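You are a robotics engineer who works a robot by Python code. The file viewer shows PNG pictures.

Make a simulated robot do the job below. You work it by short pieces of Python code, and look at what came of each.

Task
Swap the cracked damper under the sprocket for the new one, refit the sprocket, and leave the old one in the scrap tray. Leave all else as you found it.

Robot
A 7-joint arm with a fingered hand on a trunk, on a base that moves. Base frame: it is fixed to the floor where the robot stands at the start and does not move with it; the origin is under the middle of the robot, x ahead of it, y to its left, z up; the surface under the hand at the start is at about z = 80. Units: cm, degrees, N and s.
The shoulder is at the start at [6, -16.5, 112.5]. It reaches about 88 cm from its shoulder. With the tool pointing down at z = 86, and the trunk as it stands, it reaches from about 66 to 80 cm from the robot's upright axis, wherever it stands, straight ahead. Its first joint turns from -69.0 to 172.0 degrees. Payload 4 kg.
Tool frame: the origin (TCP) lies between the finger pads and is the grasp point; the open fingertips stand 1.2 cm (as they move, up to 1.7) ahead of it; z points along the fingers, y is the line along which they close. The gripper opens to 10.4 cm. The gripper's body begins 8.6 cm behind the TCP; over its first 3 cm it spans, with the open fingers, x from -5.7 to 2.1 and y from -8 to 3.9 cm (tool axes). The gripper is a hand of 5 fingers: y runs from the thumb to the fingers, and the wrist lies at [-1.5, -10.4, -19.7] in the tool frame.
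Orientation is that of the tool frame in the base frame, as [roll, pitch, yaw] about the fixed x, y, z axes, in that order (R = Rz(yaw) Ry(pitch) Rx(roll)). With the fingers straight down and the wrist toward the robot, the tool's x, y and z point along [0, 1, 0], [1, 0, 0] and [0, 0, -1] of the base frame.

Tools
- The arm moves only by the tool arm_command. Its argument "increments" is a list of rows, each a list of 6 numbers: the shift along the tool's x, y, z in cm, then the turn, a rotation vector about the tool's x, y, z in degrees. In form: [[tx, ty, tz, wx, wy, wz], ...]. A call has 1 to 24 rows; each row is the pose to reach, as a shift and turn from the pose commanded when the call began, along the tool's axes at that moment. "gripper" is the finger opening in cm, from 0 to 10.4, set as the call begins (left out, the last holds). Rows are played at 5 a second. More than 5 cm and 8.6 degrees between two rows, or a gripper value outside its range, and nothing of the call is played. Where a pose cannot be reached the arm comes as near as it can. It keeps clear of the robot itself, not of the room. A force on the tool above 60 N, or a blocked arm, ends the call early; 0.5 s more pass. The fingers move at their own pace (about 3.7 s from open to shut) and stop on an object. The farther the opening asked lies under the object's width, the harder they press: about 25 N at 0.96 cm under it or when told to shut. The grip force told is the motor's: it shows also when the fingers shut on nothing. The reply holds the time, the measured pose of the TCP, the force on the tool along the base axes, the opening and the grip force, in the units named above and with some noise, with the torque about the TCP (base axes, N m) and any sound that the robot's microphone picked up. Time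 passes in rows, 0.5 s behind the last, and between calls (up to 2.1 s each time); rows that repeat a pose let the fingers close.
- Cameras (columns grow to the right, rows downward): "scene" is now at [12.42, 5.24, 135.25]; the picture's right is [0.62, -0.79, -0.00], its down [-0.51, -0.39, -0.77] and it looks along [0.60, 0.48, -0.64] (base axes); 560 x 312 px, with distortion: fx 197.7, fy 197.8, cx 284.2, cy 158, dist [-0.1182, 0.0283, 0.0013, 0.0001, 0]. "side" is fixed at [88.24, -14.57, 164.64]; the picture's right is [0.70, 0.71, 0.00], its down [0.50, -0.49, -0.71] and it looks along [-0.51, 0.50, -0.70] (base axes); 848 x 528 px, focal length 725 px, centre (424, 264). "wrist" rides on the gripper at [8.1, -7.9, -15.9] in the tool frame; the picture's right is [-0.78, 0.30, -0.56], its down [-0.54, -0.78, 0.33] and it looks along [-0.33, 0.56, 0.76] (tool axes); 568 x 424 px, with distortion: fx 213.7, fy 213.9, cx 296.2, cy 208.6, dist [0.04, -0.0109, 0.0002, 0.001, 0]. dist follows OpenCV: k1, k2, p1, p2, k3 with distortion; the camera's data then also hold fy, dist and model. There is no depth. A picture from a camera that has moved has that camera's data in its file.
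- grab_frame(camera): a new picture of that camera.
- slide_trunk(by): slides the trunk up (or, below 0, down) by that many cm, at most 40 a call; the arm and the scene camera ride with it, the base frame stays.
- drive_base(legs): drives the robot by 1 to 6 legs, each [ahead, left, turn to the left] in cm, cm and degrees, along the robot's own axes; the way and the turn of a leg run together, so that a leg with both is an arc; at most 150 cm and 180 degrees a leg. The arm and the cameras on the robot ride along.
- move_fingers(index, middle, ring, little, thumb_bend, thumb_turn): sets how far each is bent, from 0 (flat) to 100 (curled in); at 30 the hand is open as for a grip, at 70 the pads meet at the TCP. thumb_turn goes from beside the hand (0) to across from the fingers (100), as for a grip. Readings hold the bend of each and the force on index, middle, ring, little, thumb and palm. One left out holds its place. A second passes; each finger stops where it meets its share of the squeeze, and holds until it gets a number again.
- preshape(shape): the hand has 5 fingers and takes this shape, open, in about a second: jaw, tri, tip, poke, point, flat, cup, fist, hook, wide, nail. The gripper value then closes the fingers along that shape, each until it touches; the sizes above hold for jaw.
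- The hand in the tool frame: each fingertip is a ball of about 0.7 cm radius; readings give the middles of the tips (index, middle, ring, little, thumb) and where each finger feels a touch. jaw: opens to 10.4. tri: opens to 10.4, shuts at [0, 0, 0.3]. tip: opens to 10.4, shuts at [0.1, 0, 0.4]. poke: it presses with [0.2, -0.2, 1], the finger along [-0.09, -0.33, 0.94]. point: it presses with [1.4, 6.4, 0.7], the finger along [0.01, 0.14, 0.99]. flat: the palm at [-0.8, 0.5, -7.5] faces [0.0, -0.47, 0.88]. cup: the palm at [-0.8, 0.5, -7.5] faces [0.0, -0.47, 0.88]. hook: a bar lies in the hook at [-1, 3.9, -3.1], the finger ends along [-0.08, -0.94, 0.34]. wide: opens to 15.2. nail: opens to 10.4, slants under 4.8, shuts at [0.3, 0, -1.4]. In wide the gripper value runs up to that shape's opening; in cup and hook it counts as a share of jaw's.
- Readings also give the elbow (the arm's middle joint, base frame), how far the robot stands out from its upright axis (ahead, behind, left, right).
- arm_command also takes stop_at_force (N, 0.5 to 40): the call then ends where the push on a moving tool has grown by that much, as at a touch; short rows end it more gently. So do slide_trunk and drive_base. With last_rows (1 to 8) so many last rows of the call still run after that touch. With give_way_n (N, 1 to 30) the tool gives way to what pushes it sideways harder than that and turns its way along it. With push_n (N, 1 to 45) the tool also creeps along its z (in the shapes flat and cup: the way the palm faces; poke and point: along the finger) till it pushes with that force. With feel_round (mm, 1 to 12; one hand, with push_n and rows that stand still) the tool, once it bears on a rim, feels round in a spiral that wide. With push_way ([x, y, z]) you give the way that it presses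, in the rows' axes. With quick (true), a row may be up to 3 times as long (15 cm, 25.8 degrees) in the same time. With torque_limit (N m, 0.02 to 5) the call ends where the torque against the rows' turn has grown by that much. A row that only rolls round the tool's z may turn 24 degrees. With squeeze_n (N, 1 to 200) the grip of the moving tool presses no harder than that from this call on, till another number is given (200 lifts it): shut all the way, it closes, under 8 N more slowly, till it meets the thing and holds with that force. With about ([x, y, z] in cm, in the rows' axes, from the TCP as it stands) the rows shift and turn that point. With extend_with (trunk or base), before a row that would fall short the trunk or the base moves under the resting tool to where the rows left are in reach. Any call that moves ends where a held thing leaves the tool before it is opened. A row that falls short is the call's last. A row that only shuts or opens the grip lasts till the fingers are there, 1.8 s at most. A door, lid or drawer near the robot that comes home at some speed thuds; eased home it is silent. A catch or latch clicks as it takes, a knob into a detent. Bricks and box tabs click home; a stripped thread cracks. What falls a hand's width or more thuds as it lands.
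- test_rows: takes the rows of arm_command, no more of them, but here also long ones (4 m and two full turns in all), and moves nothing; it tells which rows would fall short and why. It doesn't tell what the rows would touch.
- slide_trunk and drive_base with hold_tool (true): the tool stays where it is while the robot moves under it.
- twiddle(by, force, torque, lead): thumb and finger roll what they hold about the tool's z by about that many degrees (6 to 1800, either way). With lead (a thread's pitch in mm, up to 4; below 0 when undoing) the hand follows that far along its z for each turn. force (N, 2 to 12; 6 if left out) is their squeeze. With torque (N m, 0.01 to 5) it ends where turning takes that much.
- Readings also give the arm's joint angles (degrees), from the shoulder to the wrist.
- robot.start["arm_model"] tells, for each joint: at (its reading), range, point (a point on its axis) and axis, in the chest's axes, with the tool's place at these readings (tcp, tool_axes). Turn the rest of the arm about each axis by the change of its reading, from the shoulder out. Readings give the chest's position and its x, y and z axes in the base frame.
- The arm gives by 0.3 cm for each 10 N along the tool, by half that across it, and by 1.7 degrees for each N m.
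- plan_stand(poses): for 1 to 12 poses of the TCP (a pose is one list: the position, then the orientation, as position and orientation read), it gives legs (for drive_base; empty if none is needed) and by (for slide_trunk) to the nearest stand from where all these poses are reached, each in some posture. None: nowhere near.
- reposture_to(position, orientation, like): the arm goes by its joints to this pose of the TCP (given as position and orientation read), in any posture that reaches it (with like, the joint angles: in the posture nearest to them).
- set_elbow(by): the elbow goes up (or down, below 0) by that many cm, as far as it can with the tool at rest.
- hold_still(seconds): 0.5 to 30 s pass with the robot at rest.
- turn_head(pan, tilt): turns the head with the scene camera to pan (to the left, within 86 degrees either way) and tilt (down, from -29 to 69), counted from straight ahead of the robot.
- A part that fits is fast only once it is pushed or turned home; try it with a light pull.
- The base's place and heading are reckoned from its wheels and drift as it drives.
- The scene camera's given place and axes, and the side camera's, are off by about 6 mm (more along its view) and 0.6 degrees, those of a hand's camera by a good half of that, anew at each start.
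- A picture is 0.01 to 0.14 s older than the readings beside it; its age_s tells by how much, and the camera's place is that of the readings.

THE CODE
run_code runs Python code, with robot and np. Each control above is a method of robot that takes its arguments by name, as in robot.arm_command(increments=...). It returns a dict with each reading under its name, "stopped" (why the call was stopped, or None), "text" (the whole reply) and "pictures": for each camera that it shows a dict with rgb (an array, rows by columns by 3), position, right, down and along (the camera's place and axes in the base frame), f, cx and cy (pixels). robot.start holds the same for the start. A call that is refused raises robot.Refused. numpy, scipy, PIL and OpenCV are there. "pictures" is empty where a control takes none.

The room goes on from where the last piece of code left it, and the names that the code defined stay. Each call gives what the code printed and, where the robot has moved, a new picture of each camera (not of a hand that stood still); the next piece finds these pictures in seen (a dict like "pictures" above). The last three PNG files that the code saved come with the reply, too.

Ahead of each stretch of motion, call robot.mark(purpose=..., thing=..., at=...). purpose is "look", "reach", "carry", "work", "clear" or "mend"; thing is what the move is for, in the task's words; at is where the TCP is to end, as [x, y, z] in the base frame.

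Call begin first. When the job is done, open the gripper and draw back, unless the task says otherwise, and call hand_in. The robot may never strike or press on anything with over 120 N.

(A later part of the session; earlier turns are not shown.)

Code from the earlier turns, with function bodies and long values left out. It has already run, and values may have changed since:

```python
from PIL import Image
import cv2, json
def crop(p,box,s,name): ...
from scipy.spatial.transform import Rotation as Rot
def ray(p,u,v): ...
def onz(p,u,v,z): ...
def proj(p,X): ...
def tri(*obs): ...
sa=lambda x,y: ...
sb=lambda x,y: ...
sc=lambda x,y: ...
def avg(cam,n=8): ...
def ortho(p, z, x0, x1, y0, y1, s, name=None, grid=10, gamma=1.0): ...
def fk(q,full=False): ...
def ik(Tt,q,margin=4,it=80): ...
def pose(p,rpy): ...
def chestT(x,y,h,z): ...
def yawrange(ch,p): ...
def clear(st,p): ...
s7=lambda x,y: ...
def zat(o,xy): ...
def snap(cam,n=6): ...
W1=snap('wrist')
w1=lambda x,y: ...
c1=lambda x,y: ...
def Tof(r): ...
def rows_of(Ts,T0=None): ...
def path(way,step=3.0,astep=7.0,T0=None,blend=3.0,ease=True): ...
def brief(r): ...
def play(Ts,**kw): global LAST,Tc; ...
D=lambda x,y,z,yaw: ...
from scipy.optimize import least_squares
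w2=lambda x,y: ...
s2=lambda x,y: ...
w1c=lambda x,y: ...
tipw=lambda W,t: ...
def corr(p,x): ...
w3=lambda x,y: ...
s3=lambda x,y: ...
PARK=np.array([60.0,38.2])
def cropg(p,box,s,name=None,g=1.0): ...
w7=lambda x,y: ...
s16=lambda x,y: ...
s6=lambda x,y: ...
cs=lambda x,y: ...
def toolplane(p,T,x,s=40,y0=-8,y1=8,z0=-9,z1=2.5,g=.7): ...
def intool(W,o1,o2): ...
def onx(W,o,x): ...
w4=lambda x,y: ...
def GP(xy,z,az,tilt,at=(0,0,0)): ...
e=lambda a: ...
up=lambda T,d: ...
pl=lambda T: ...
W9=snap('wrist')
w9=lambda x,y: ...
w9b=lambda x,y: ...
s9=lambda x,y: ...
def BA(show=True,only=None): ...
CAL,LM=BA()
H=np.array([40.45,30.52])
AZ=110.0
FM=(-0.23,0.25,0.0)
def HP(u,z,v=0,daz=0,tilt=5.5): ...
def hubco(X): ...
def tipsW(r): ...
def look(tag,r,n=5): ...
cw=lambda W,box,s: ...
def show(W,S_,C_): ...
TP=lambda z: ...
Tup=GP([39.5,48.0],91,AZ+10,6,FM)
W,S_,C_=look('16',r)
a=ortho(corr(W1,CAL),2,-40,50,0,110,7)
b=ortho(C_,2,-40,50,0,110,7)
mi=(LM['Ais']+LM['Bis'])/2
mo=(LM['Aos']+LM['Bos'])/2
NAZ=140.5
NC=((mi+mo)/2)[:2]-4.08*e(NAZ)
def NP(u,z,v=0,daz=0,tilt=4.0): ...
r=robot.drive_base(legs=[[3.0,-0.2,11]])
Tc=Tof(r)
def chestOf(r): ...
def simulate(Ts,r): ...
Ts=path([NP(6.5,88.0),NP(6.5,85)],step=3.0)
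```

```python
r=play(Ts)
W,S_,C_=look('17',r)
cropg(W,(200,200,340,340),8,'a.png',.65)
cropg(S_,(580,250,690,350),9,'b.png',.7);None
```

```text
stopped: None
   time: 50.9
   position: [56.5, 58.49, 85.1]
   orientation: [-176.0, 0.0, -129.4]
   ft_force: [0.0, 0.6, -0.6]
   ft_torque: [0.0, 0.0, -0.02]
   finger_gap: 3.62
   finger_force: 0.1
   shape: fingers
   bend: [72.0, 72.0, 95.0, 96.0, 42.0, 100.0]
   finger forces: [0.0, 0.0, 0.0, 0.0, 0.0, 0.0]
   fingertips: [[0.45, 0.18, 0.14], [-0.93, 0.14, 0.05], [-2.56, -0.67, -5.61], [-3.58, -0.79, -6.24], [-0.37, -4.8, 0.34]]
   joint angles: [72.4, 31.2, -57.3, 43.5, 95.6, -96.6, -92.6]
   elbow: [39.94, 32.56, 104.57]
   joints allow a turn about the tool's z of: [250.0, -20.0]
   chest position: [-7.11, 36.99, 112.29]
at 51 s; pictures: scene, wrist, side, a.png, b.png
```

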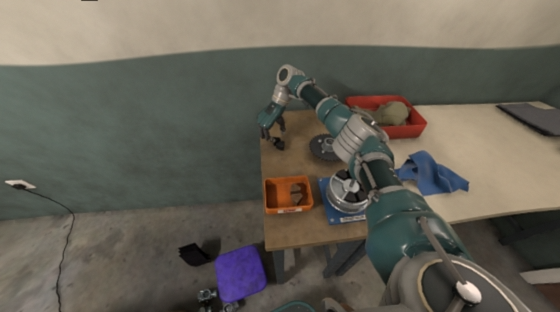

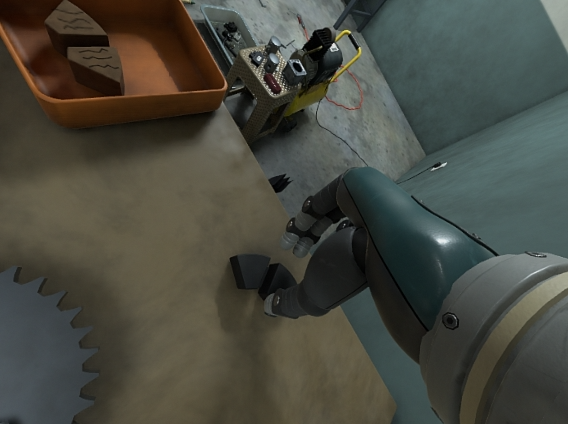

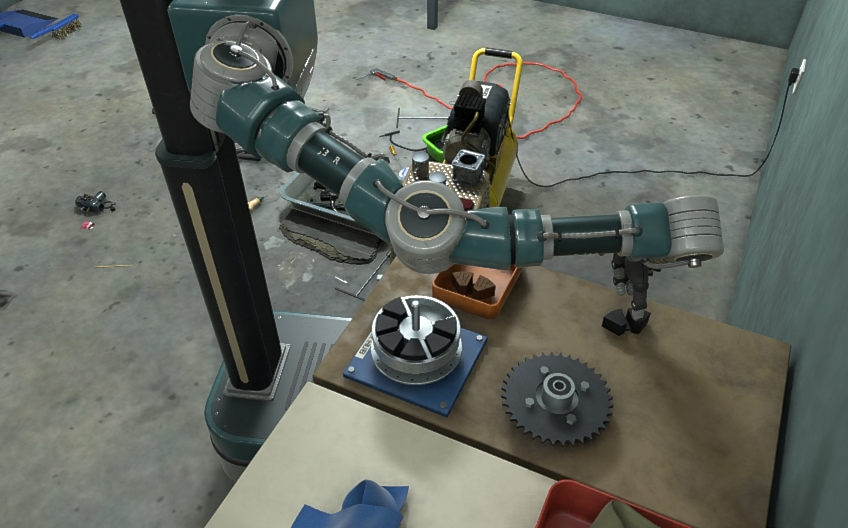

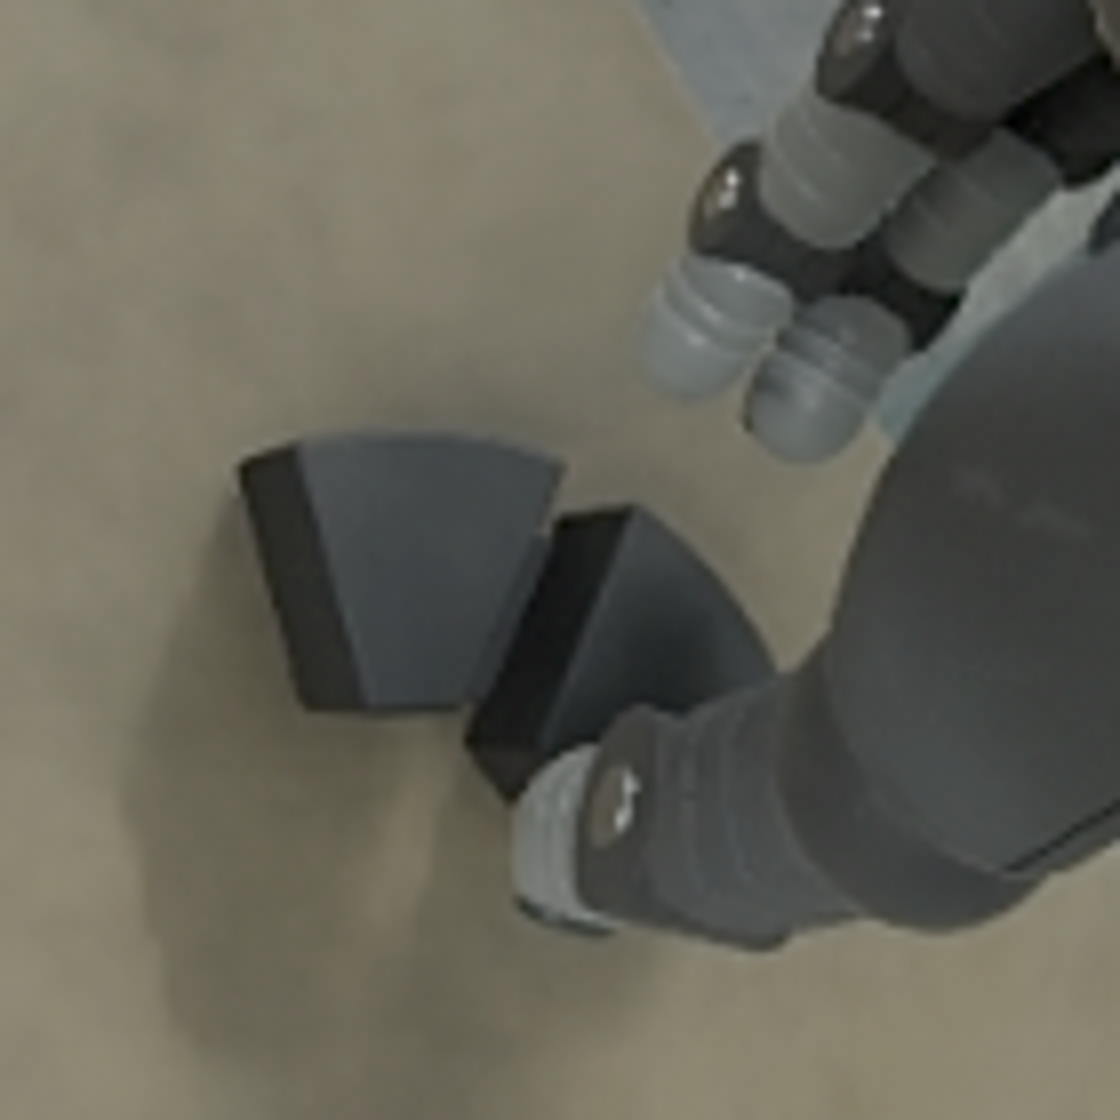

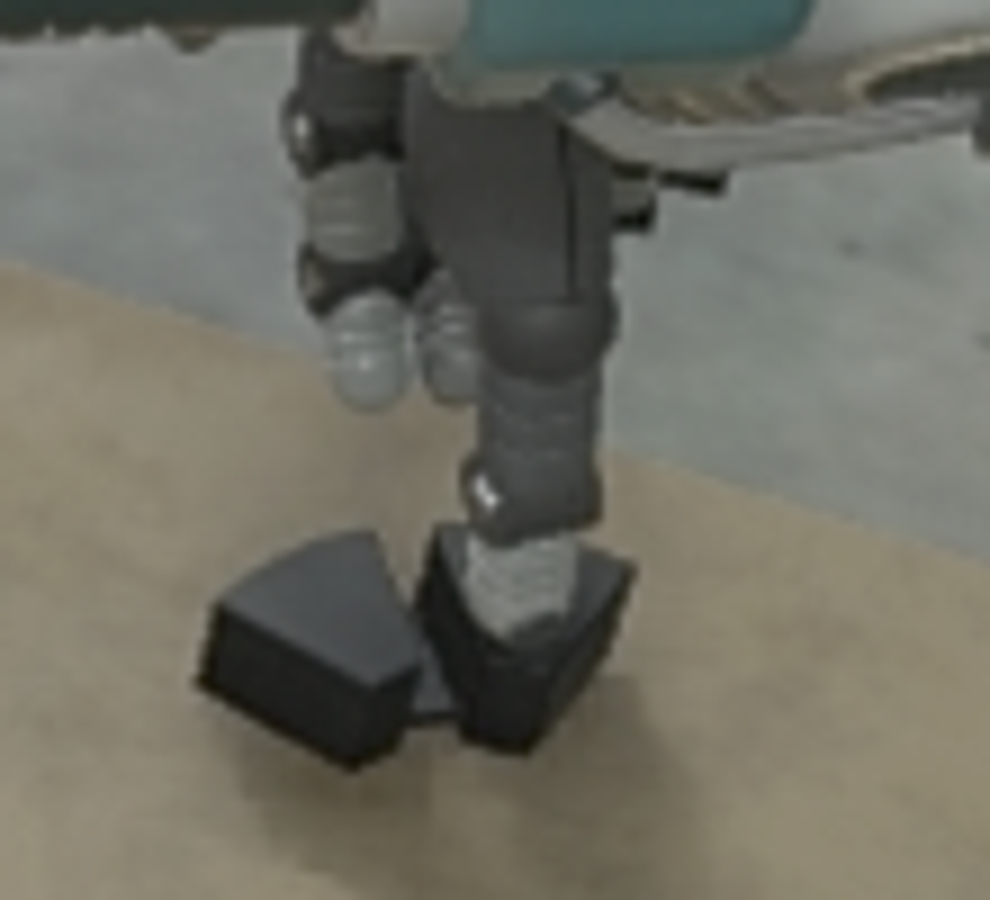

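```python
def nco(X,c=None,az=None):
    c=NC if c is None else c;az=NAZ if az is None else az
    X=np.atleast_2d(X);return np.stack([(X[:,:2]-c)@e(az),(X[:,:2]-c)@e(az+90),X[:,2]],1).round(2)
print(nco([LM[k] for k in ('Aoe','D1','Aos','Bos','Ais','Bis','Aie','Bie')]))
a=cw(W17,(200,200),8);b=cw(S17,(580,250),9)
pp=dict(Loe=(297,439),Los=(567,463),Ros=(636,503),Lie=(366,707),Lis=(463,700),Loeb=(235,466),Lieb=(304,713),Risb=(463,742),Rosb=(555,519),Rieb=(508,806))
for k,q in pp.items(): print(k,nco(onz(*a(*q),80.25 if k.endswith('b') else 82.5)))
for n,o1,o2 in (('index',a(693,350),b(368,371)),('middle',a(801,411),b(457,367)),('Loe',a(297,439),b(216,601)),('Los',a(567,463),b(376,530)),('Ros',a(636,503),b(437,523)),('Lie',a(366,707),b(371,690))):
    X,er=tri(o1,o2);print(n,nco(X),er)
print(nco(tipsW(r)))
print('thumb',nco(onz(*b(521,590),85.1)),nco(onz(*a(577,830),85.1)))
```

```text
[[ 4.22  3.62 82.48]
 [ 4.3  -3.58 82.56]
 [ 5.62  0.47 82.39]
 [ 5.56 -0.51 82.49]
 [ 2.57  0.55 82.54]
 [ 2.57 -0.51 82.48]
 [ 2.14  1.54 82.55]
 [ 2.14 -1.48 82.53]]
Loe [[ 4.13  3.71 82.5 ]]
Los [[ 5.39  0.62 82.5 ]]
Ros [[ 5.38 -0.43 82.5 ]]
Lie [[ 1.98  1.64 82.5 ]]
Lis [[ 2.48  0.63 82.5 ]]
Loeb [[ 4.04  3.7  80.25]]
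Lieb [[ 1.91  1.56 80.25]]
Risb [[ 2.38 -0.47 80.25]]
Rosb [[ 5.34 -0.42 80.25]]
Rieb [[ 1.95 -1.37 80.25]]
index [[ 6.12  1.12 85.84]] [0.01, 0.01]
middle [[ 6.25 -0.47 85.63]] [0.0, 0.0]
Loe [[ 4.08  3.72 82.68]] [0.04, 0.04]
Los [[ 5.33  0.66 82.72]] [0.05, 0.05]
Ros [[ 5.29 -0.35 82.81]] [0.06, 0.06]
Lie [[ 1.95  1.68 82.66]] [0.02, 0.02]
[[ 6.42  0.77 84.95]
 [ 6.39 -0.61 85.04]
 [ 1.44 -0.05 85.1 ]]
thumb [[ 1.81 -0.32 85.1 ]] [[ 1.49 -0.   85.1 ]]
at 51 s; pictures: none, as the robot has not moved
```

```python
NC=NC-0.15*e(NAZ)+0.06*e(NAZ+90)
Tc=Tof(r)
robot.mark(purpose="reach",thing="new damper",at=[float(v) for v in NP(6.4,82.15)[:3,3]])
r=play(path([NP(6.55,83.2,daz=-1),NP(6.4,82.15,daz=-1)],step=.7),stop_at_force=2.5,squeeze_n=10)
W,S_,C_=look('18',r)
print(nco(tipsW(r)))
cropg(W,(200,200,340,340),8,'a.png',.65)
cropg(S_,(590,275,670,345),13,'b.png',.7);None
```

```text
stopped: None
   time: 52.8
   position: [56.56, 58.51, 82.14]
   orientation: [-176.1, -0.2, -130.4]
   ft_force: [0.7, -0.3, -0.1]
   ft_torque: [-0.01, -0.01, 0.03]
   finger_gap: 3.62
   finger_force: 0.0
   shape: fingers
   bend: [72.0, 72.0, 95.0, 96.0, 42.0, 100.0]
   finger forces: [0.1, 0.1, 0.0, 0.0, 0.0, 0.0]
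   fingertips: [[0.45, 0.18, 0.14], [-0.93, 0.14, 0.05], [-2.56, -0.67, -5.61], [-3.58, -0.79, -6.24], [-0.37, -4.8, 0.34]]
   joint angles: [70.1, 30.4, -57.1, 41.3, 94.8, -94.4, -94.4]
   elbow: [39.47, 32.75, 103.15]
   joints allow a turn about the tool's z of: [240.0, -20.0]
   chest position: [-7.11, 36.99, 112.29]
[[ 6.55  0.66 81.99]
 [ 6.49 -0.72 82.08]
 [ 1.55 -0.08 82.13]]
at 53 s; pictures: scene, wrist, side, a.png, b.png
```

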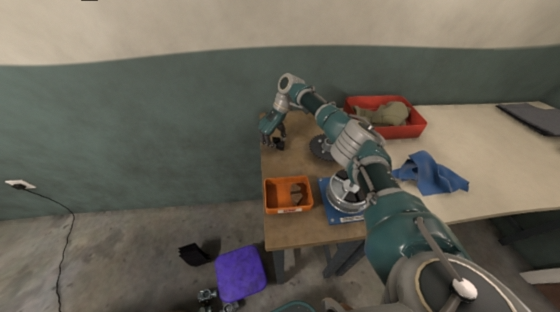

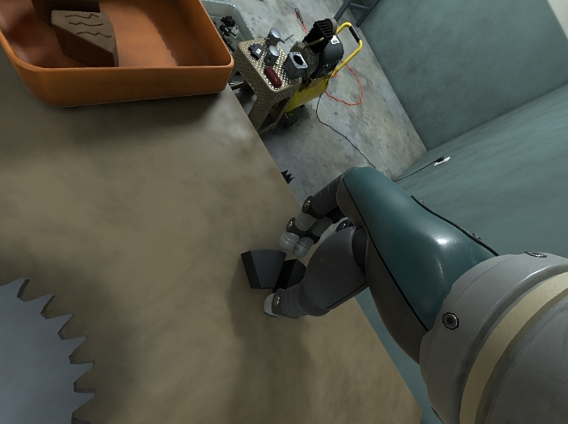

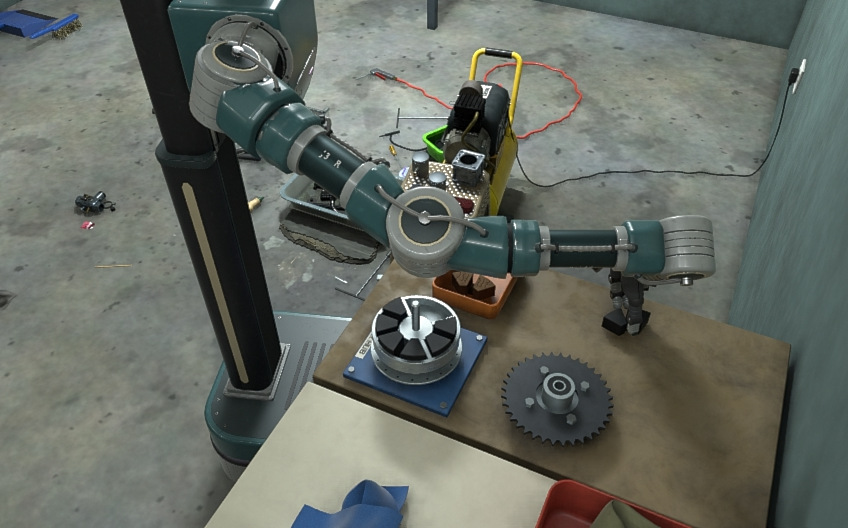

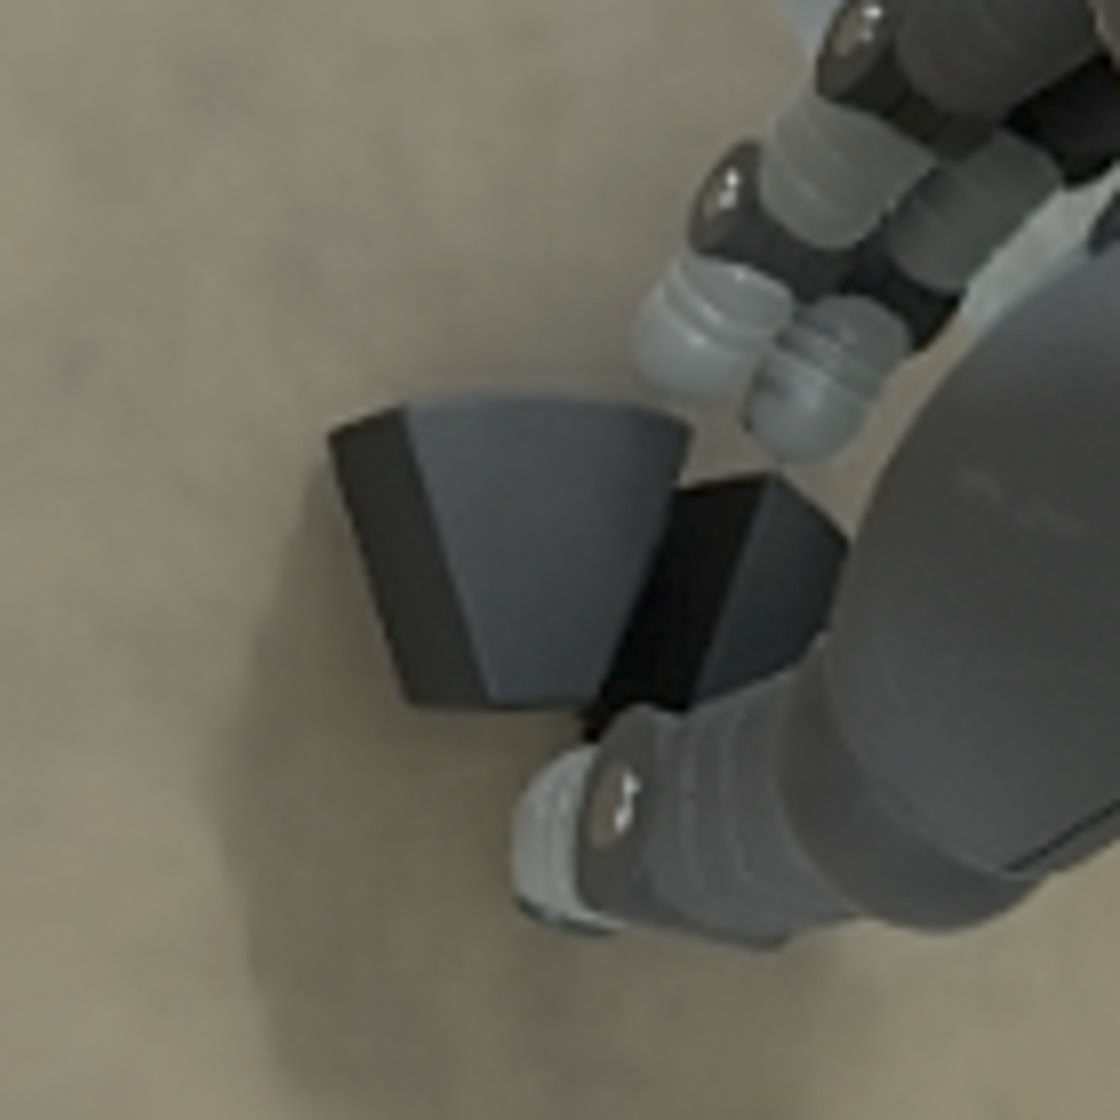

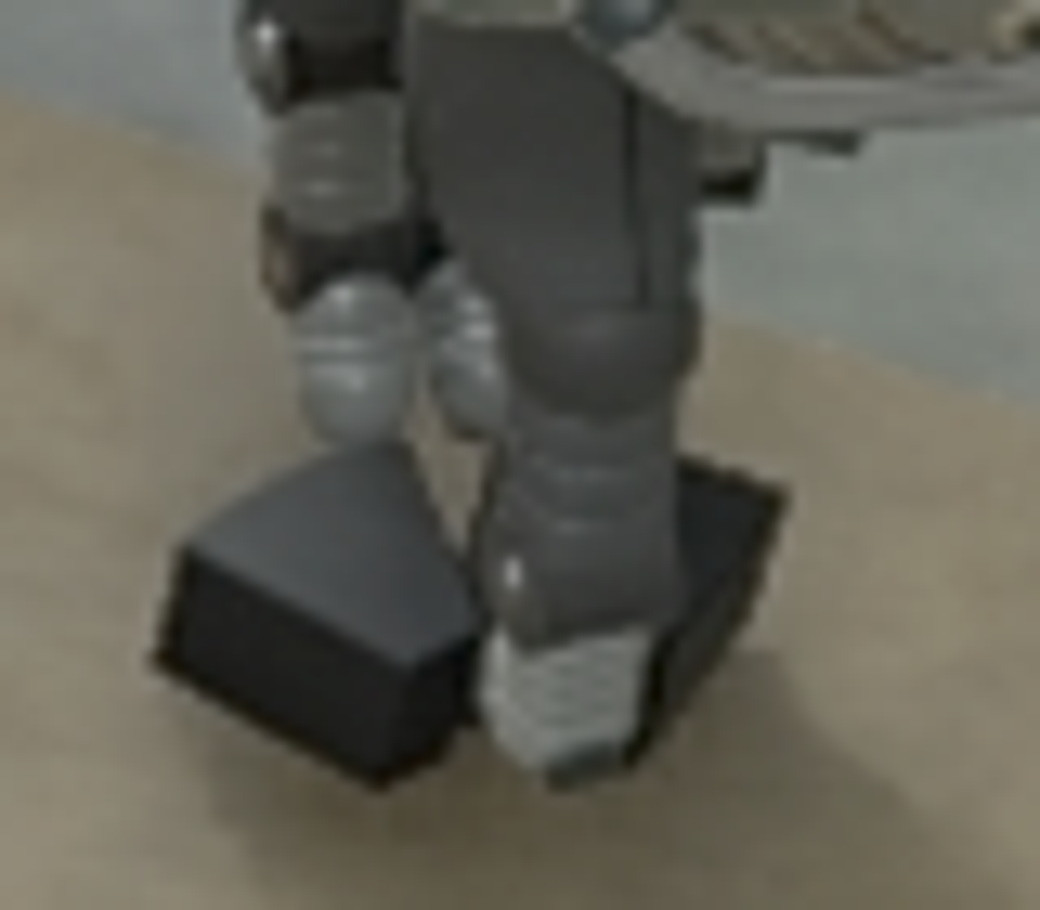

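```python
DM=dict(Loe=(4.26,3.6,0),Roe=(4.26,-3.6,0),Los=(5.57,.52,0),Ros=(5.57,-.52,0),Lis=(2.57,.52,0),Ris=(2.57,-.52,0),Lie=(2.14,1.5,0),Rie=(2.14,-1.5,0))
DM.update({k+'b':(v[0],v[1],-2.22) for k,v in list(DM.items())})
def fitD(obs,x0,free=False):
    def Tm(x): return pose(x[:3],[x[4] if free else 0,x[5] if free else 0,x[3]])
    def res(x):
        T=Tm(x);return np.r_[np.concatenate([(proj(o[0],T[:3,:3]@np.array(DM[k])+T[:3,3])[0]-o[1:])/.4 for k,o in obs]),x[4:]/5]
    s=least_squares(res,np.r_[x0,0,0]);print('fit',s.x.round(2),'sd',np.sqrt(np.diag(np.linalg.inv(s.jac.T@s.jac))).round(2),'rms',np.sqrt(np.mean(s.fun**2)).round(2));return Tm(s.x),s.x
a=cw(W17,(200,200),8);o17=[(k,a(*q)) for k,q in pp.items() if k!='Lis']
a=cw(W18,(200,200),8);o18=[(k,a(*q)) for k,q in dict(Loe=(402,404),Los=(694,430),Ros=(775,472),Lie=(494,703),Loeb=(327,433),Lieb=(410,706)).items()]
for o in (o17,o18,o17+o18):
    T_,x=fitD(o,np.r_[NC,82.5,NAZ]);print(nco(tipsW(r),x[:2],x[3]))
a=cw(W12,(200,200),8);o12=[(k,a(*q)) for k,q in dict(Loe=(413,372),Los=(703,420),Ros=(772,478),Lie=(473,682),Lis=(587,682)).items()]
fitD(o12,np.r_[H,88,AZ]);None
```

```text
fit [ 61.61  54.54  82.51 140.29   0.     0.  ] sd [0.02 0.05 0.12 0.32 5.   5.  ] rms 0.77
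[[ 6.59  0.62 81.99]
 [ 6.54 -0.76 82.08]
 [ 1.6  -0.14 82.13]]
fit [ 61.58  54.64  82.45 140.26   0.     0.  ] sd [0.02 0.06 0.11 0.39 5.   5.  ] rms 0.62
[[ 6.51  0.69 81.99]
 [ 6.46 -0.69 82.08]
 [ 1.52 -0.08 82.13]]
fit [ 61.59  54.55  82.55 140.1    0.     0.  ] sd [0.01 0.04 0.08 0.24 5.   5.  ] rms 1.05
[[ 6.57  0.63 81.99]
 [ 6.53 -0.75 82.08]
 [ 1.58 -0.14 82.13]]
fit [ 40.49  30.54  88.09 109.52   0.     0.  ] sd [0.05 0.05 0.13 0.43 5.   5.  ] rms 1.24
at 53 s; pictures: none, as the robot has not moved
```

```python
r=robot.move_fingers(thumb_bend=53);LAST=r;brief(r)
W,S_,C_=look('19',r)
print(nco(tipsW(r)))
im1=cropg(W,(220,210,330,330),7,None,.65)
ff=r['finger forces']
if ff[4]>3 and min(ff[:2])>0.8:
    robot.mark(purpose="carry",thing="new damper",at=[float(v) for v in HP(6.15,87.7)[:3,3]])
    r=play([up(Tc,d) for d in (.3,.8,1.5,2.5)])
W,S_,C_=look('20',r)
Image.fromarray(np.hstack([im1,cropg(W,(220,210,330,330),7,None,.65)])).save('a.png')
cropg(S_,(590,270,670,345),13,'b.png',.7);None
```

```text
stopped: None
   time: 54.0
   position: [56.67, 58.42, 82.34]
   orientation: [-175.9, -0.3, -130.4]
   ft_force: [1.3, -0.4, 3.5]
   mean force: [0.41, -0.43, 1.31]
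   ft_torque: [-0.01, 0.01, 0.02]
   finger_gap: 2.5
   finger_force: 7.7
   shape: fingers
   bend: [71.0, 72.0, 95.0, 96.0, 54.0, 100.0]
   finger forces: [4.7, 3.0, 0.0, 0.1, 8.8, 0.0]
   fingertips: [[0.67, 0.41, 0.26], [-1.08, 0.45, 0.07], [-2.56, -0.67, -5.61], [-3.58, -0.79, -6.24], [-0.12, -3.53, 0.4]]
   touch: [[0.56, -0.09, 0.29], [-1.02, -0.12, 0.13], -, -, [-0.05, -3.27, 0.37]]
   joint angles: [70.3, 30.4, -57.1, 41.3, 94.8, -94.4, -94.4]
   elbow: [39.8, 32.88, 103.11]
   chest position: [-7.12, 36.97, 112.29]
[[ 6.63  0.88 82.05]
 [ 6.66 -0.88 82.23]
 [ 2.68  0.15 82.19]]
stopped: None
   time: 55.4
   position: [56.77, 58.6, 84.6]
   orientation: [-176.2, -0.2, -130.4]
   ft_force: [-0.3, 0.7, 0.2]
   ft_torque: [0.0, 0.03, 0.0]
   finger_gap: 2.53
   finger_force: 7.9
   shape: fingers
   bend: [71.0, 72.0, 95.0, 96.0, 54.0, 100.0]
   finger forces: [4.2, 3.2, 0.1, 0.1, 7.9, 0.0]
   fingertips: [[0.68, 0.5, 0.3], [-1.08, 0.45, 0.07], [-2.56, -0.67, -5.61], [-3.58, -0.79, -6.24], [0.04, -3.53, 0.41]]
   touch: [[0.57, -0.02, 0.34], [-0.99, -0.03, 0.19], -, -, [0.04, -3.03, 0.42]]
   joint angles: [72.8, 31.4, -59.2, 42.5, 97.1, -95.5, -92.7]
   elbow: [39.73, 32.42, 104.57]
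   joints allow a turn about the tool's z of: [250.0, -20.0]
   chest position: [-7.09, 36.99, 112.31]
at 55 s; pictures: scene, wrist, side, a.png, b.png
```

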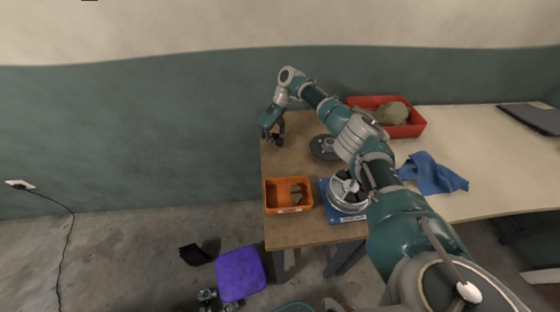

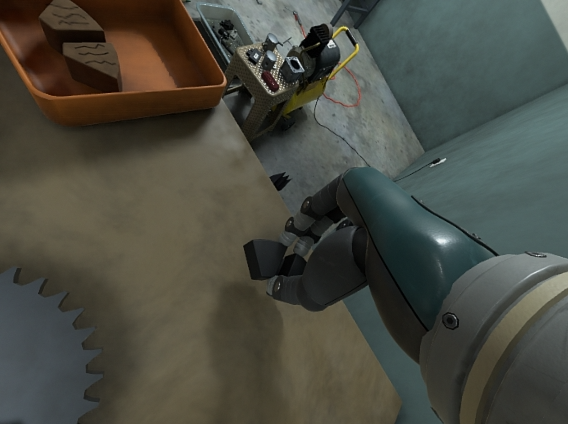

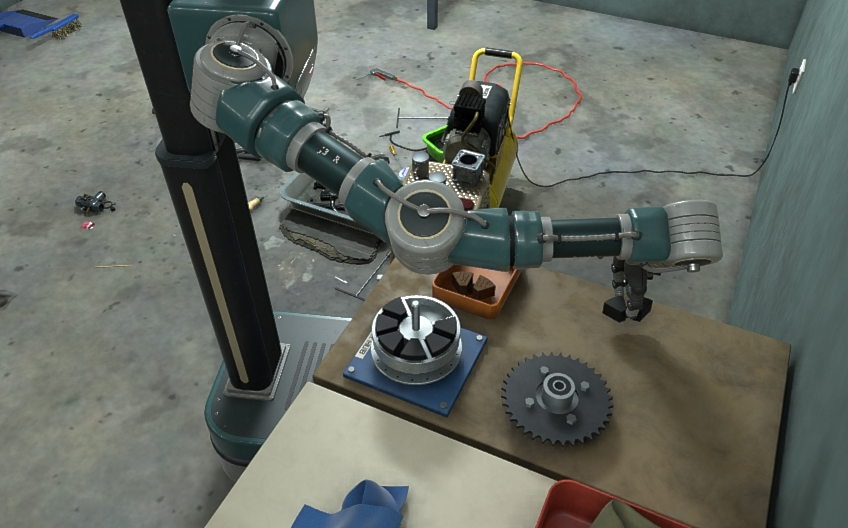

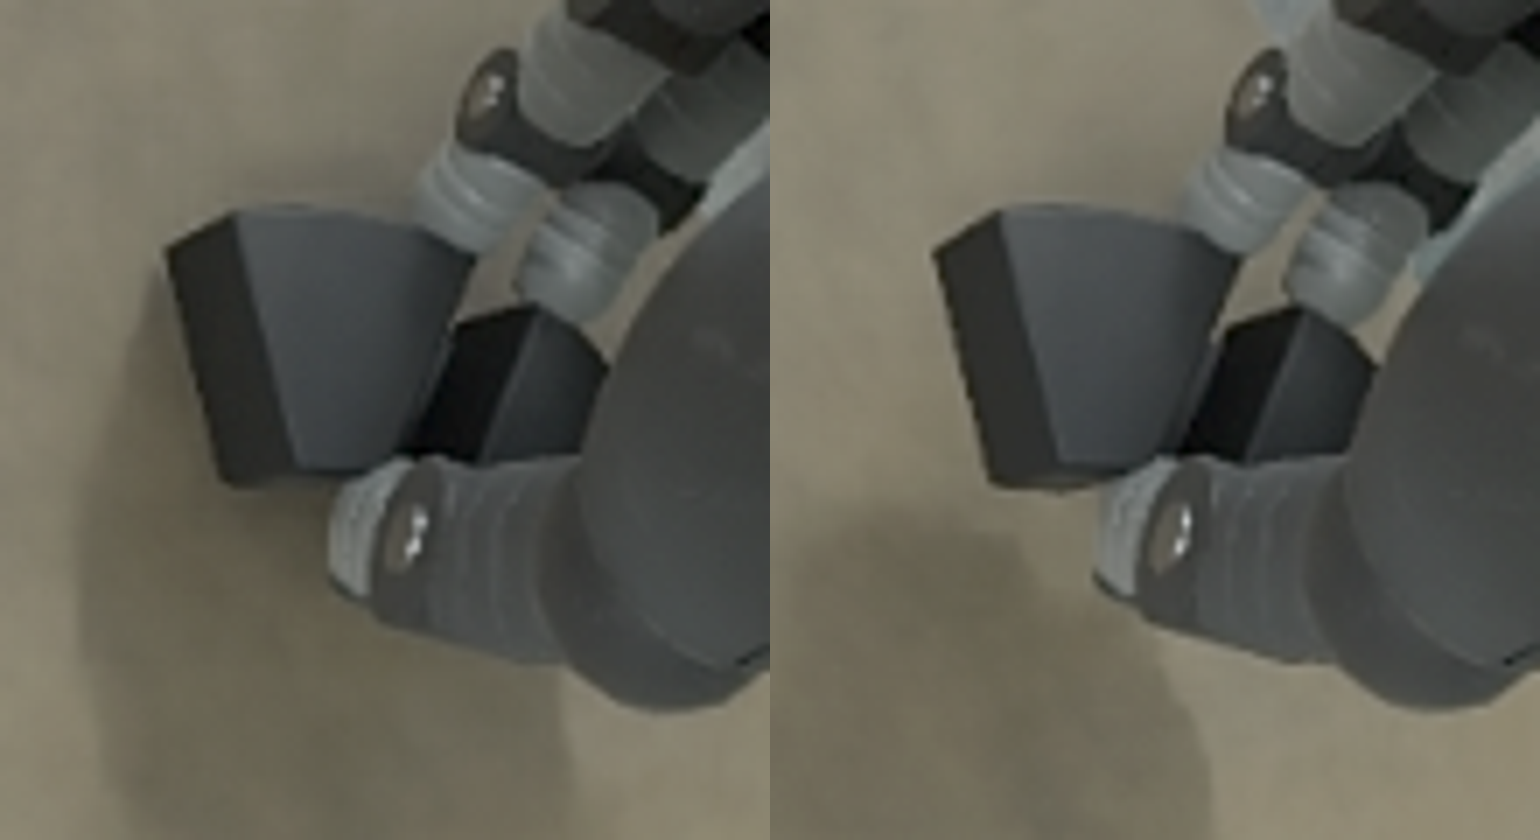

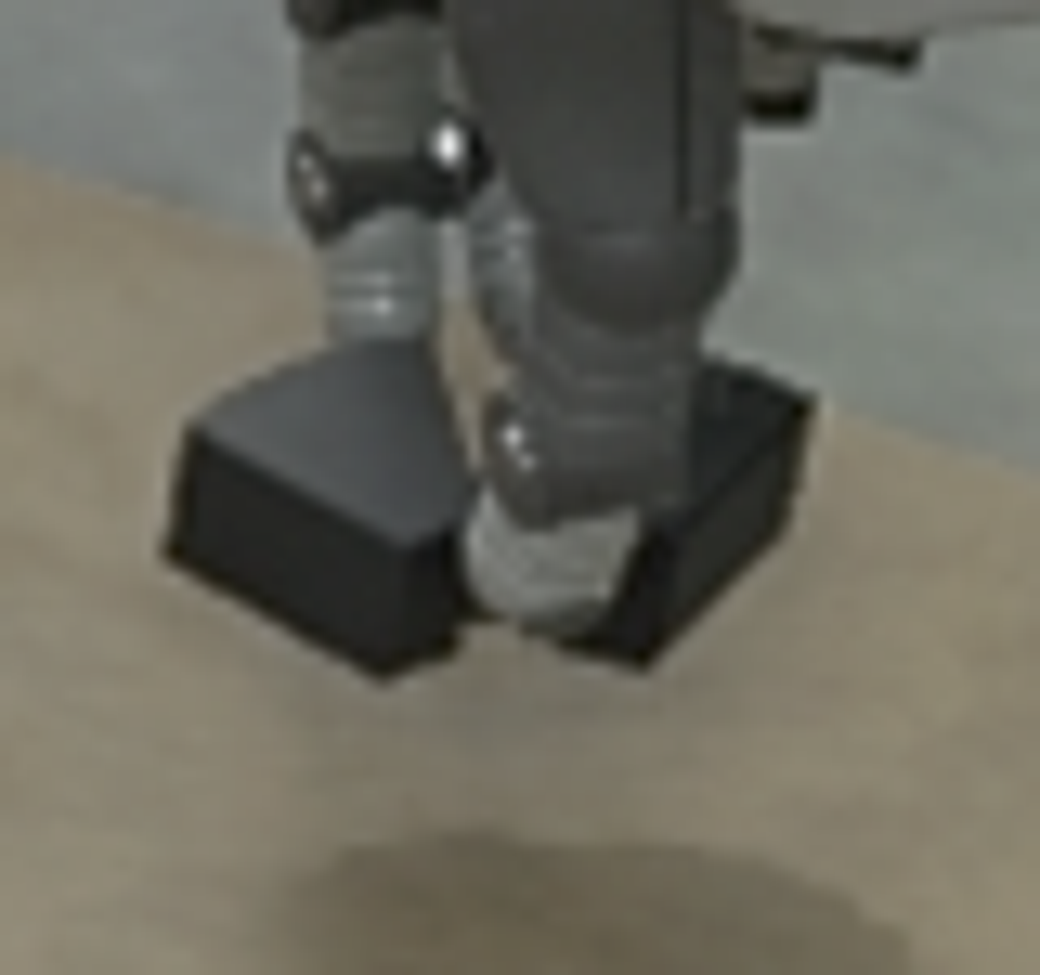

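```python
a=cw(W20,(220,210),7)
pw=dict(Loe=(231,211),Loeb=(162,252),Los=(474,256),Ros=(533,306),Lie=(289,462),Lieb=(223,487),Rosb=(457,342))
ow=[(k,a(*q)) for k,q in pw.items()]
Sx=corr(S20,CAL);Sx['position']=Sx['position']+np.r_[-0.17*e(NAZ)+0.08*e(NAZ+90),0]
os_=[(k,(Sx,590+q[0]/13-.5,270+q[1]/13-.5)) for k,q in dict(Loe=(188,428),Loeb=(161,553),Lie=(405,548),Lieb=(385,688),Roe=(817,402),Roeb=(788,530),Rieb=(646,674),Los=(432,338)).items()]
for o in (ow,os_,ow+os_):
    T_,x=fitD(o,np.r_[NC,85,NAZ],True)
DinH=np.linalg.inv(W20['T'])@T_
print(DinH.round(3))
print('tips in damper frame',(np.linalg.inv(DinH)@np.c_[W20['tips'][[0,1,4]],np.ones(3)].T).T.round(2))
print('thumb IP',(np.linalg.inv(DinH)@np.array([0,-4.25,-1.9,1])).round(2),(np.linalg.inv(DinH)@np.array([0,-4.2,-4.2,1])).round(2))
```

```text
fit [ 60.88  54.82  84.84 133.95  -3.47   4.89] sd [0.03 0.06 0.13 0.4  0.65 0.65] rms 0.96
fit [ 60.62  55.1   84.38 135.54  -2.86   1.76] sd [0.27 0.56 0.67 0.81 0.89 1.18] rms 0.52
fit [ 60.86  54.65  85.13 134.5   -2.92   4.24] sd [0.02 0.04 0.06 0.34 0.46 0.55] rms 1.77
[[-0.089  0.995  0.048  0.356]
 [ 0.996  0.088  0.012 -5.7  ]
 [ 0.008  0.049 -0.999 -0.155]
 [ 0.     0.     0.     1.   ]]
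tips in damper frame [[ 6.15  0.89 -0.37  1.  ]
 [ 6.26 -0.87 -0.22  1.  ]
 [ 2.19 -0.09 -0.55  1.  ]]
thumb IP [ 1.46 -0.31  1.74  1.  ] [ 1.5  -0.42  4.04  1.  ]
at 55 s; pictures: none, as the robot has not moved
```

```python
H2=H+np.array([0.05,-0.1]);PAZ=110.3
def IP(u,z,v=0,daz=0,pitch=1.0,roll=0): return pose(np.r_[H2+u*e(PAZ)+v*e(PAZ+90),z],[roll,pitch,PAZ+daz])@np.linalg.inv(DinH)
Tc=Tof(LAST)
robot.mark(purpose="carry",thing="new damper",at=[float(v) for v in IP(0,88)[:3,3]])
Ts=path([up(Tc,[-1.5,-1.5,4]),IP(4,92.2),IP(0.5,90.7)],step=2.6,blend=3)
print(len(Ts));r=play(Ts)
W,S_,C_=look('21',r,8)
cropg(W,(140,195,350,424),5,'a.png',.7)
Image.fromarray(np.hstack([cropg(S_,(365,260,470,370),8,None,.7),cropg(C_,(305,140,385,220),11,None,.7)])).save('b.png')
```

```text
15
stopped: None
   time: 59.5
   position: [37.98, 35.91, 90.59]
   orientation: [-179.7, -2.6, -154.8]
   ft_force: [-0.5, 0.2, -0.9]
   ft_torque: [0.0, 0.01, 0.04]
   finger_gap: 2.5
   finger_force: 7.7
   shape: fingers
   bend: [71.0, 72.0, 95.0, 96.0, 54.0, 100.0]
   finger forces: [4.2, 3.1, 0.0, 0.1, 7.7, 0.0]
   fingertips: [[0.68, 0.5, 0.3], [-1.08, 0.45, 0.07], [-2.56, -0.67, -5.61], [-3.58, -0.79, -6.24], [0.04, -3.53, 0.41]]
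   touch: [[0.63, 0.01, 0.23], [-0.98, -0.1, 0.21], -, -, [0.0, -3.11, 0.35]]
   joint angles: [43.2, 96.0, -49.9, 119.0, 124.0, -63.9, -61.9]
   elbow: [27.74, 0.94, 114.63]
   joints allow a turn about the tool's z of: [70.0, -150.0]
   chest position: [-7.2, 36.75, 112.41]
at 60 s; pictures: scene, wrist, side, a.png, b.png
```

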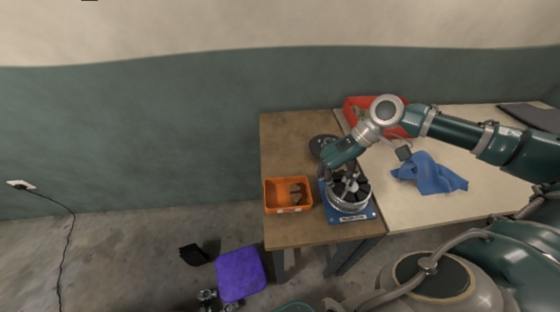

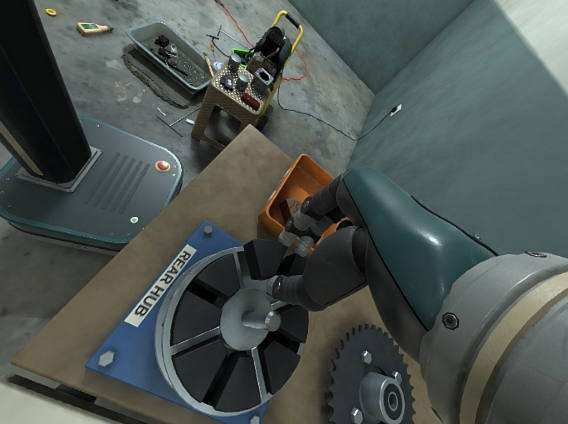

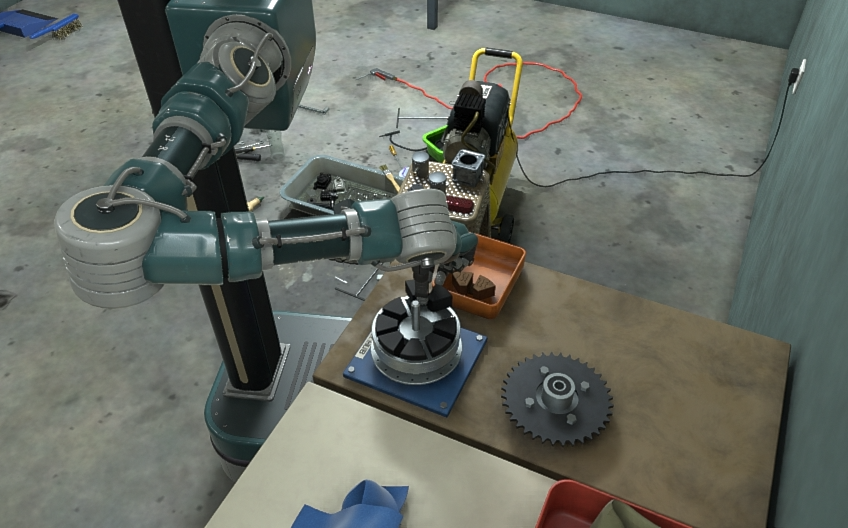

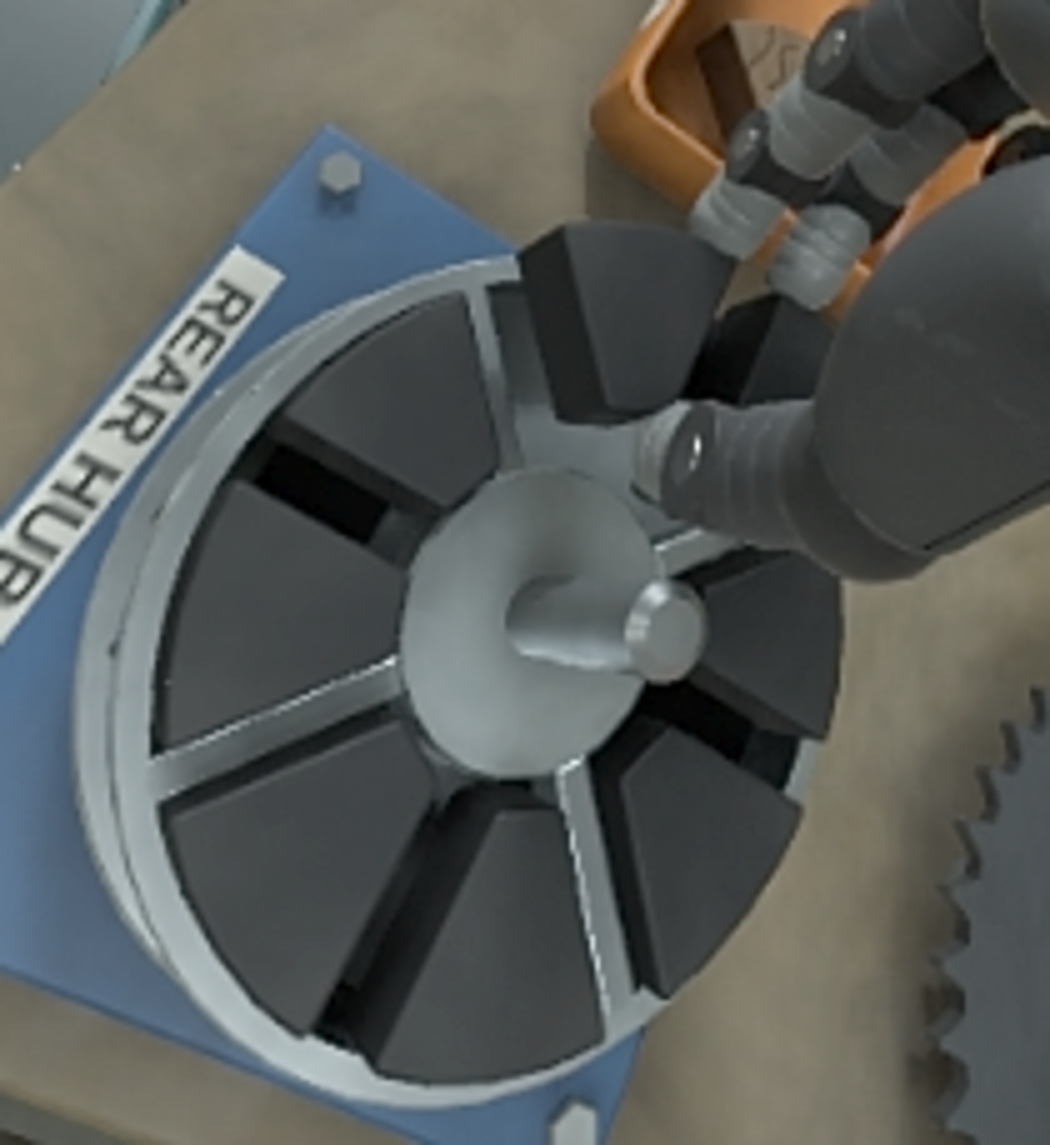

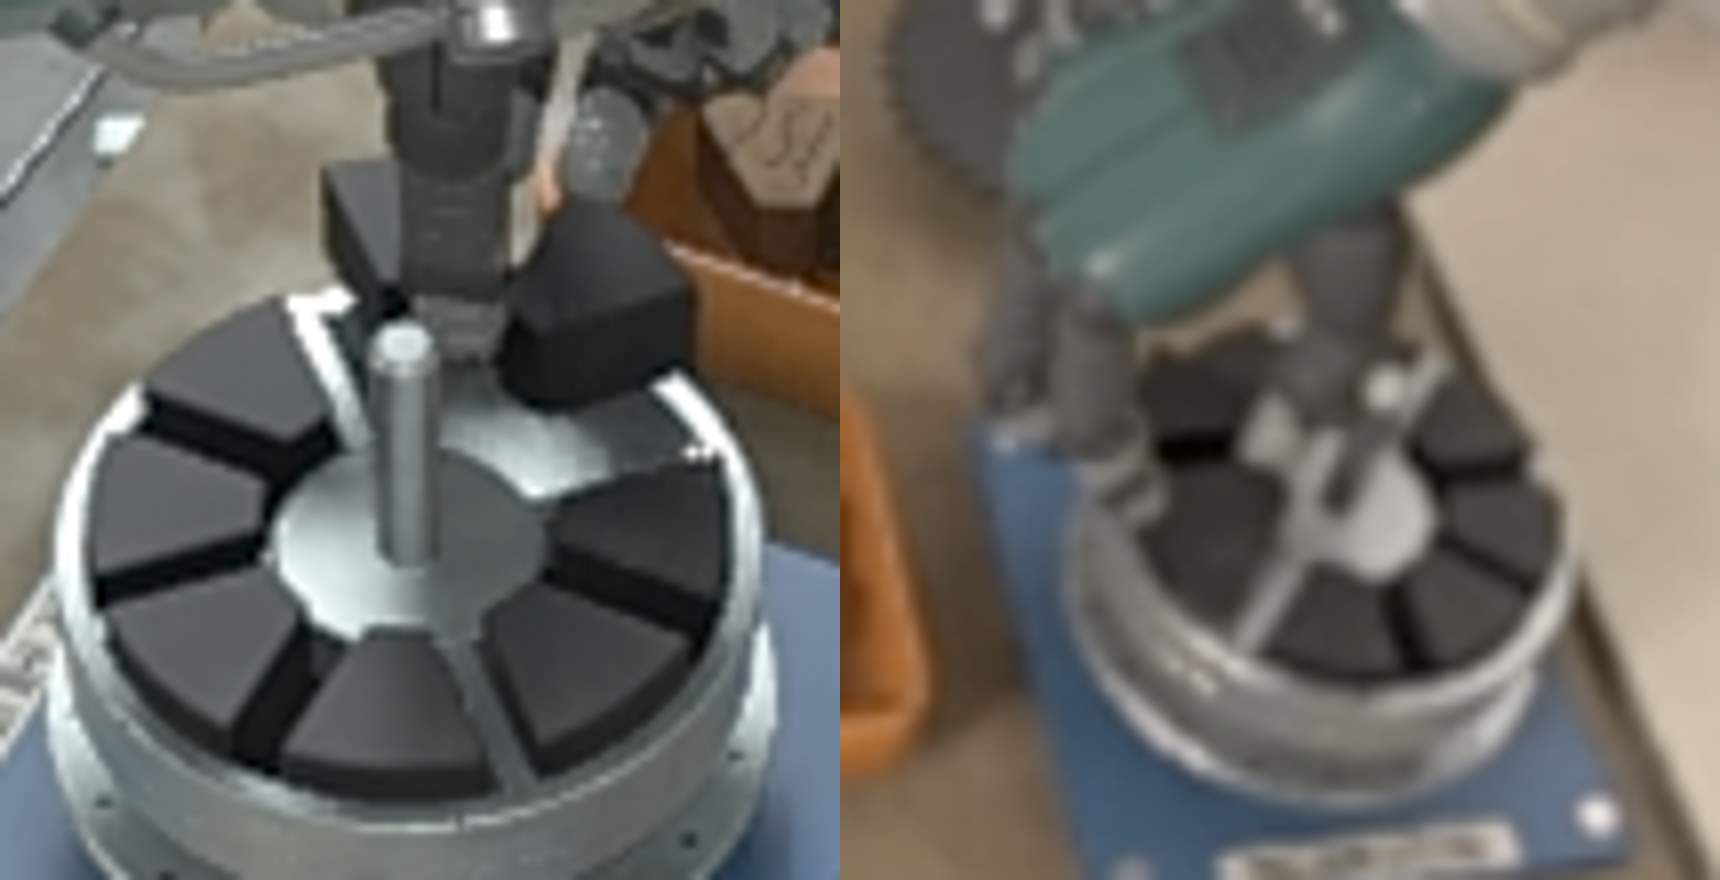

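```python
def moved(p,M):
    q=dict(p);q['position']=M[:3,:3]@p['position']+M[:3,3]
    for k in ('right','down','along'): q[k]=M[:3,:3]@p[k]
    return q
def register(W,pix):
    """transform from the robot's present frame to the landmark frame"""
    Wc=corr(W,CAL);c=W['T'][:3,3]
    def Mx(x):
        M=np.eye(4);M[:3,:3]=Rot.from_rotvec(x[3:],degrees=True).as_matrix();M[:3,3]=c+x[:3]-M[:3,:3]@c;return M
    f=lambda x:np.r_[np.concatenate([(proj(moved(Wc,Mx(x)),LM[k])[0]-q)/.5 for k,q in pix.items()]),x/np.array([.5,.5,.12,.2,.2,.5])]
    s=least_squares(f,np.zeros(6));print('reg',s.x.round(2),'rms',np.sqrt(np.mean(s.fun**2)).round(2));return Mx(s.x),moved(Wc,Mx(s.x))
px=lambda box,s,d:{k:(box[0]+q[0]/s-.5,box[1]+q[1]/s-.5) for k,q in d.items()}
M21,Wm=register(W21,px((140,195),5,dict(PC=(340,171),axle=(671,632),cb=(540,616),n1=(304,1036),n2=(379,1069),n3=(604,1037),n4=(667,998),n5=(803,808),n6=(824,740),n7=(283,416),n8=(464,292),n9=(446,506))))
ow=[(k,(Wm,)+q) for k,q in px((140,195),5,dict(Loe=(566,225),Loeb=(516,255),Los=(738,258),Ros=(780,293),Lie=(607,405),Lieb=(560,421),Rosb=(725,318))).items()]
Sc=corr(S21,CAL)
os_=[(k,(Sc,)+q) for k,q in px((365,260),8,dict(Loe=(319,169),Loeb=(322,240),Ros=(569,199),Roe=(695,286),Roeb=(692,363),Rie=(540,334),Rieb=(538,411),Risb=(499,380))).items()]
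for o in (ow,os_,ow+os_): T_,x=fitD(o,np.r_[H,90.7,110],True);print(hubco(x[:3]))
print('bottom corners',hubco([T_[:3,:3]@np.array(DM[k])+T_[:3,3] for k in ('Loeb','Roeb','Losb','Rosb','Lieb','Rieb')]))
T21=T_.copy()
# the old damper as it sat, with the same model
oo=[(k,(corr(W9,CAL),)+w9(*q)[1:]) for k,q in dict(Loe=(249,454),Los=(473,478),Ros=(526,506),Ris=(440,693),Lie=(303,666),Lis=(385,663)).items()]+[(k,(Sc,)+s9(*q)[1:]) for k,q in dict(Loe=(452,106),Los=(697,119),Ros=(790,147),Ris=(680,297),Rie=(738,348),Roe=(945,290)).items()]
Tseat,x=fitD(oo,np.r_[H,88,110]);print(hubco(x[:3]))
Image.fromarray(np.hstack([ortho(p,87.1,33.5,47.5,23.6,37.6,55,grid=1,gamma=.7) for p in (corr(W16,CAL),corr(S16,CAL))])).save('c.png')
```

```text
reg [-0.08  0.03 -0.06 -0.03 -0.15  0.22] rms 0.85
fit [ 40.1   30.9   90.49 110.08  -0.46   1.65] sd [0.04 0.06 0.13 0.4  0.65 0.65] rms 0.88
[[ 0.48  0.2  90.49]]
fit [ 39.12  32.07  88.62 113.08   2.62  -2.25] sd [0.39 0.42 0.64 0.76 0.9  1.16] rms 1.42
[[ 1.91  0.72 88.62]]
fit [ 40.13  30.84  90.64 110.84   0.01   0.88] sd [0.03 0.02 0.05 0.32 0.46 0.55] rms 1.57
[[ 0.41  0.2  90.64]]
bottom corners [[ 4.58  3.86 88.35]
 [ 4.69 -3.34 88.35]
 [ 5.94  0.8  88.33]
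 [ 5.95 -0.24 88.33]
 [ 2.5   1.73 88.39]
 [ 2.54 -1.27 88.39]]
fit [ 40.38  30.47  87.99 109.65   0.     0.  ] sd [0.03 0.02 0.04 0.37 5.   5.  ] rms 1.13
[[-0.02  0.08 87.99]]
at 60 s; pictures: c.png
```

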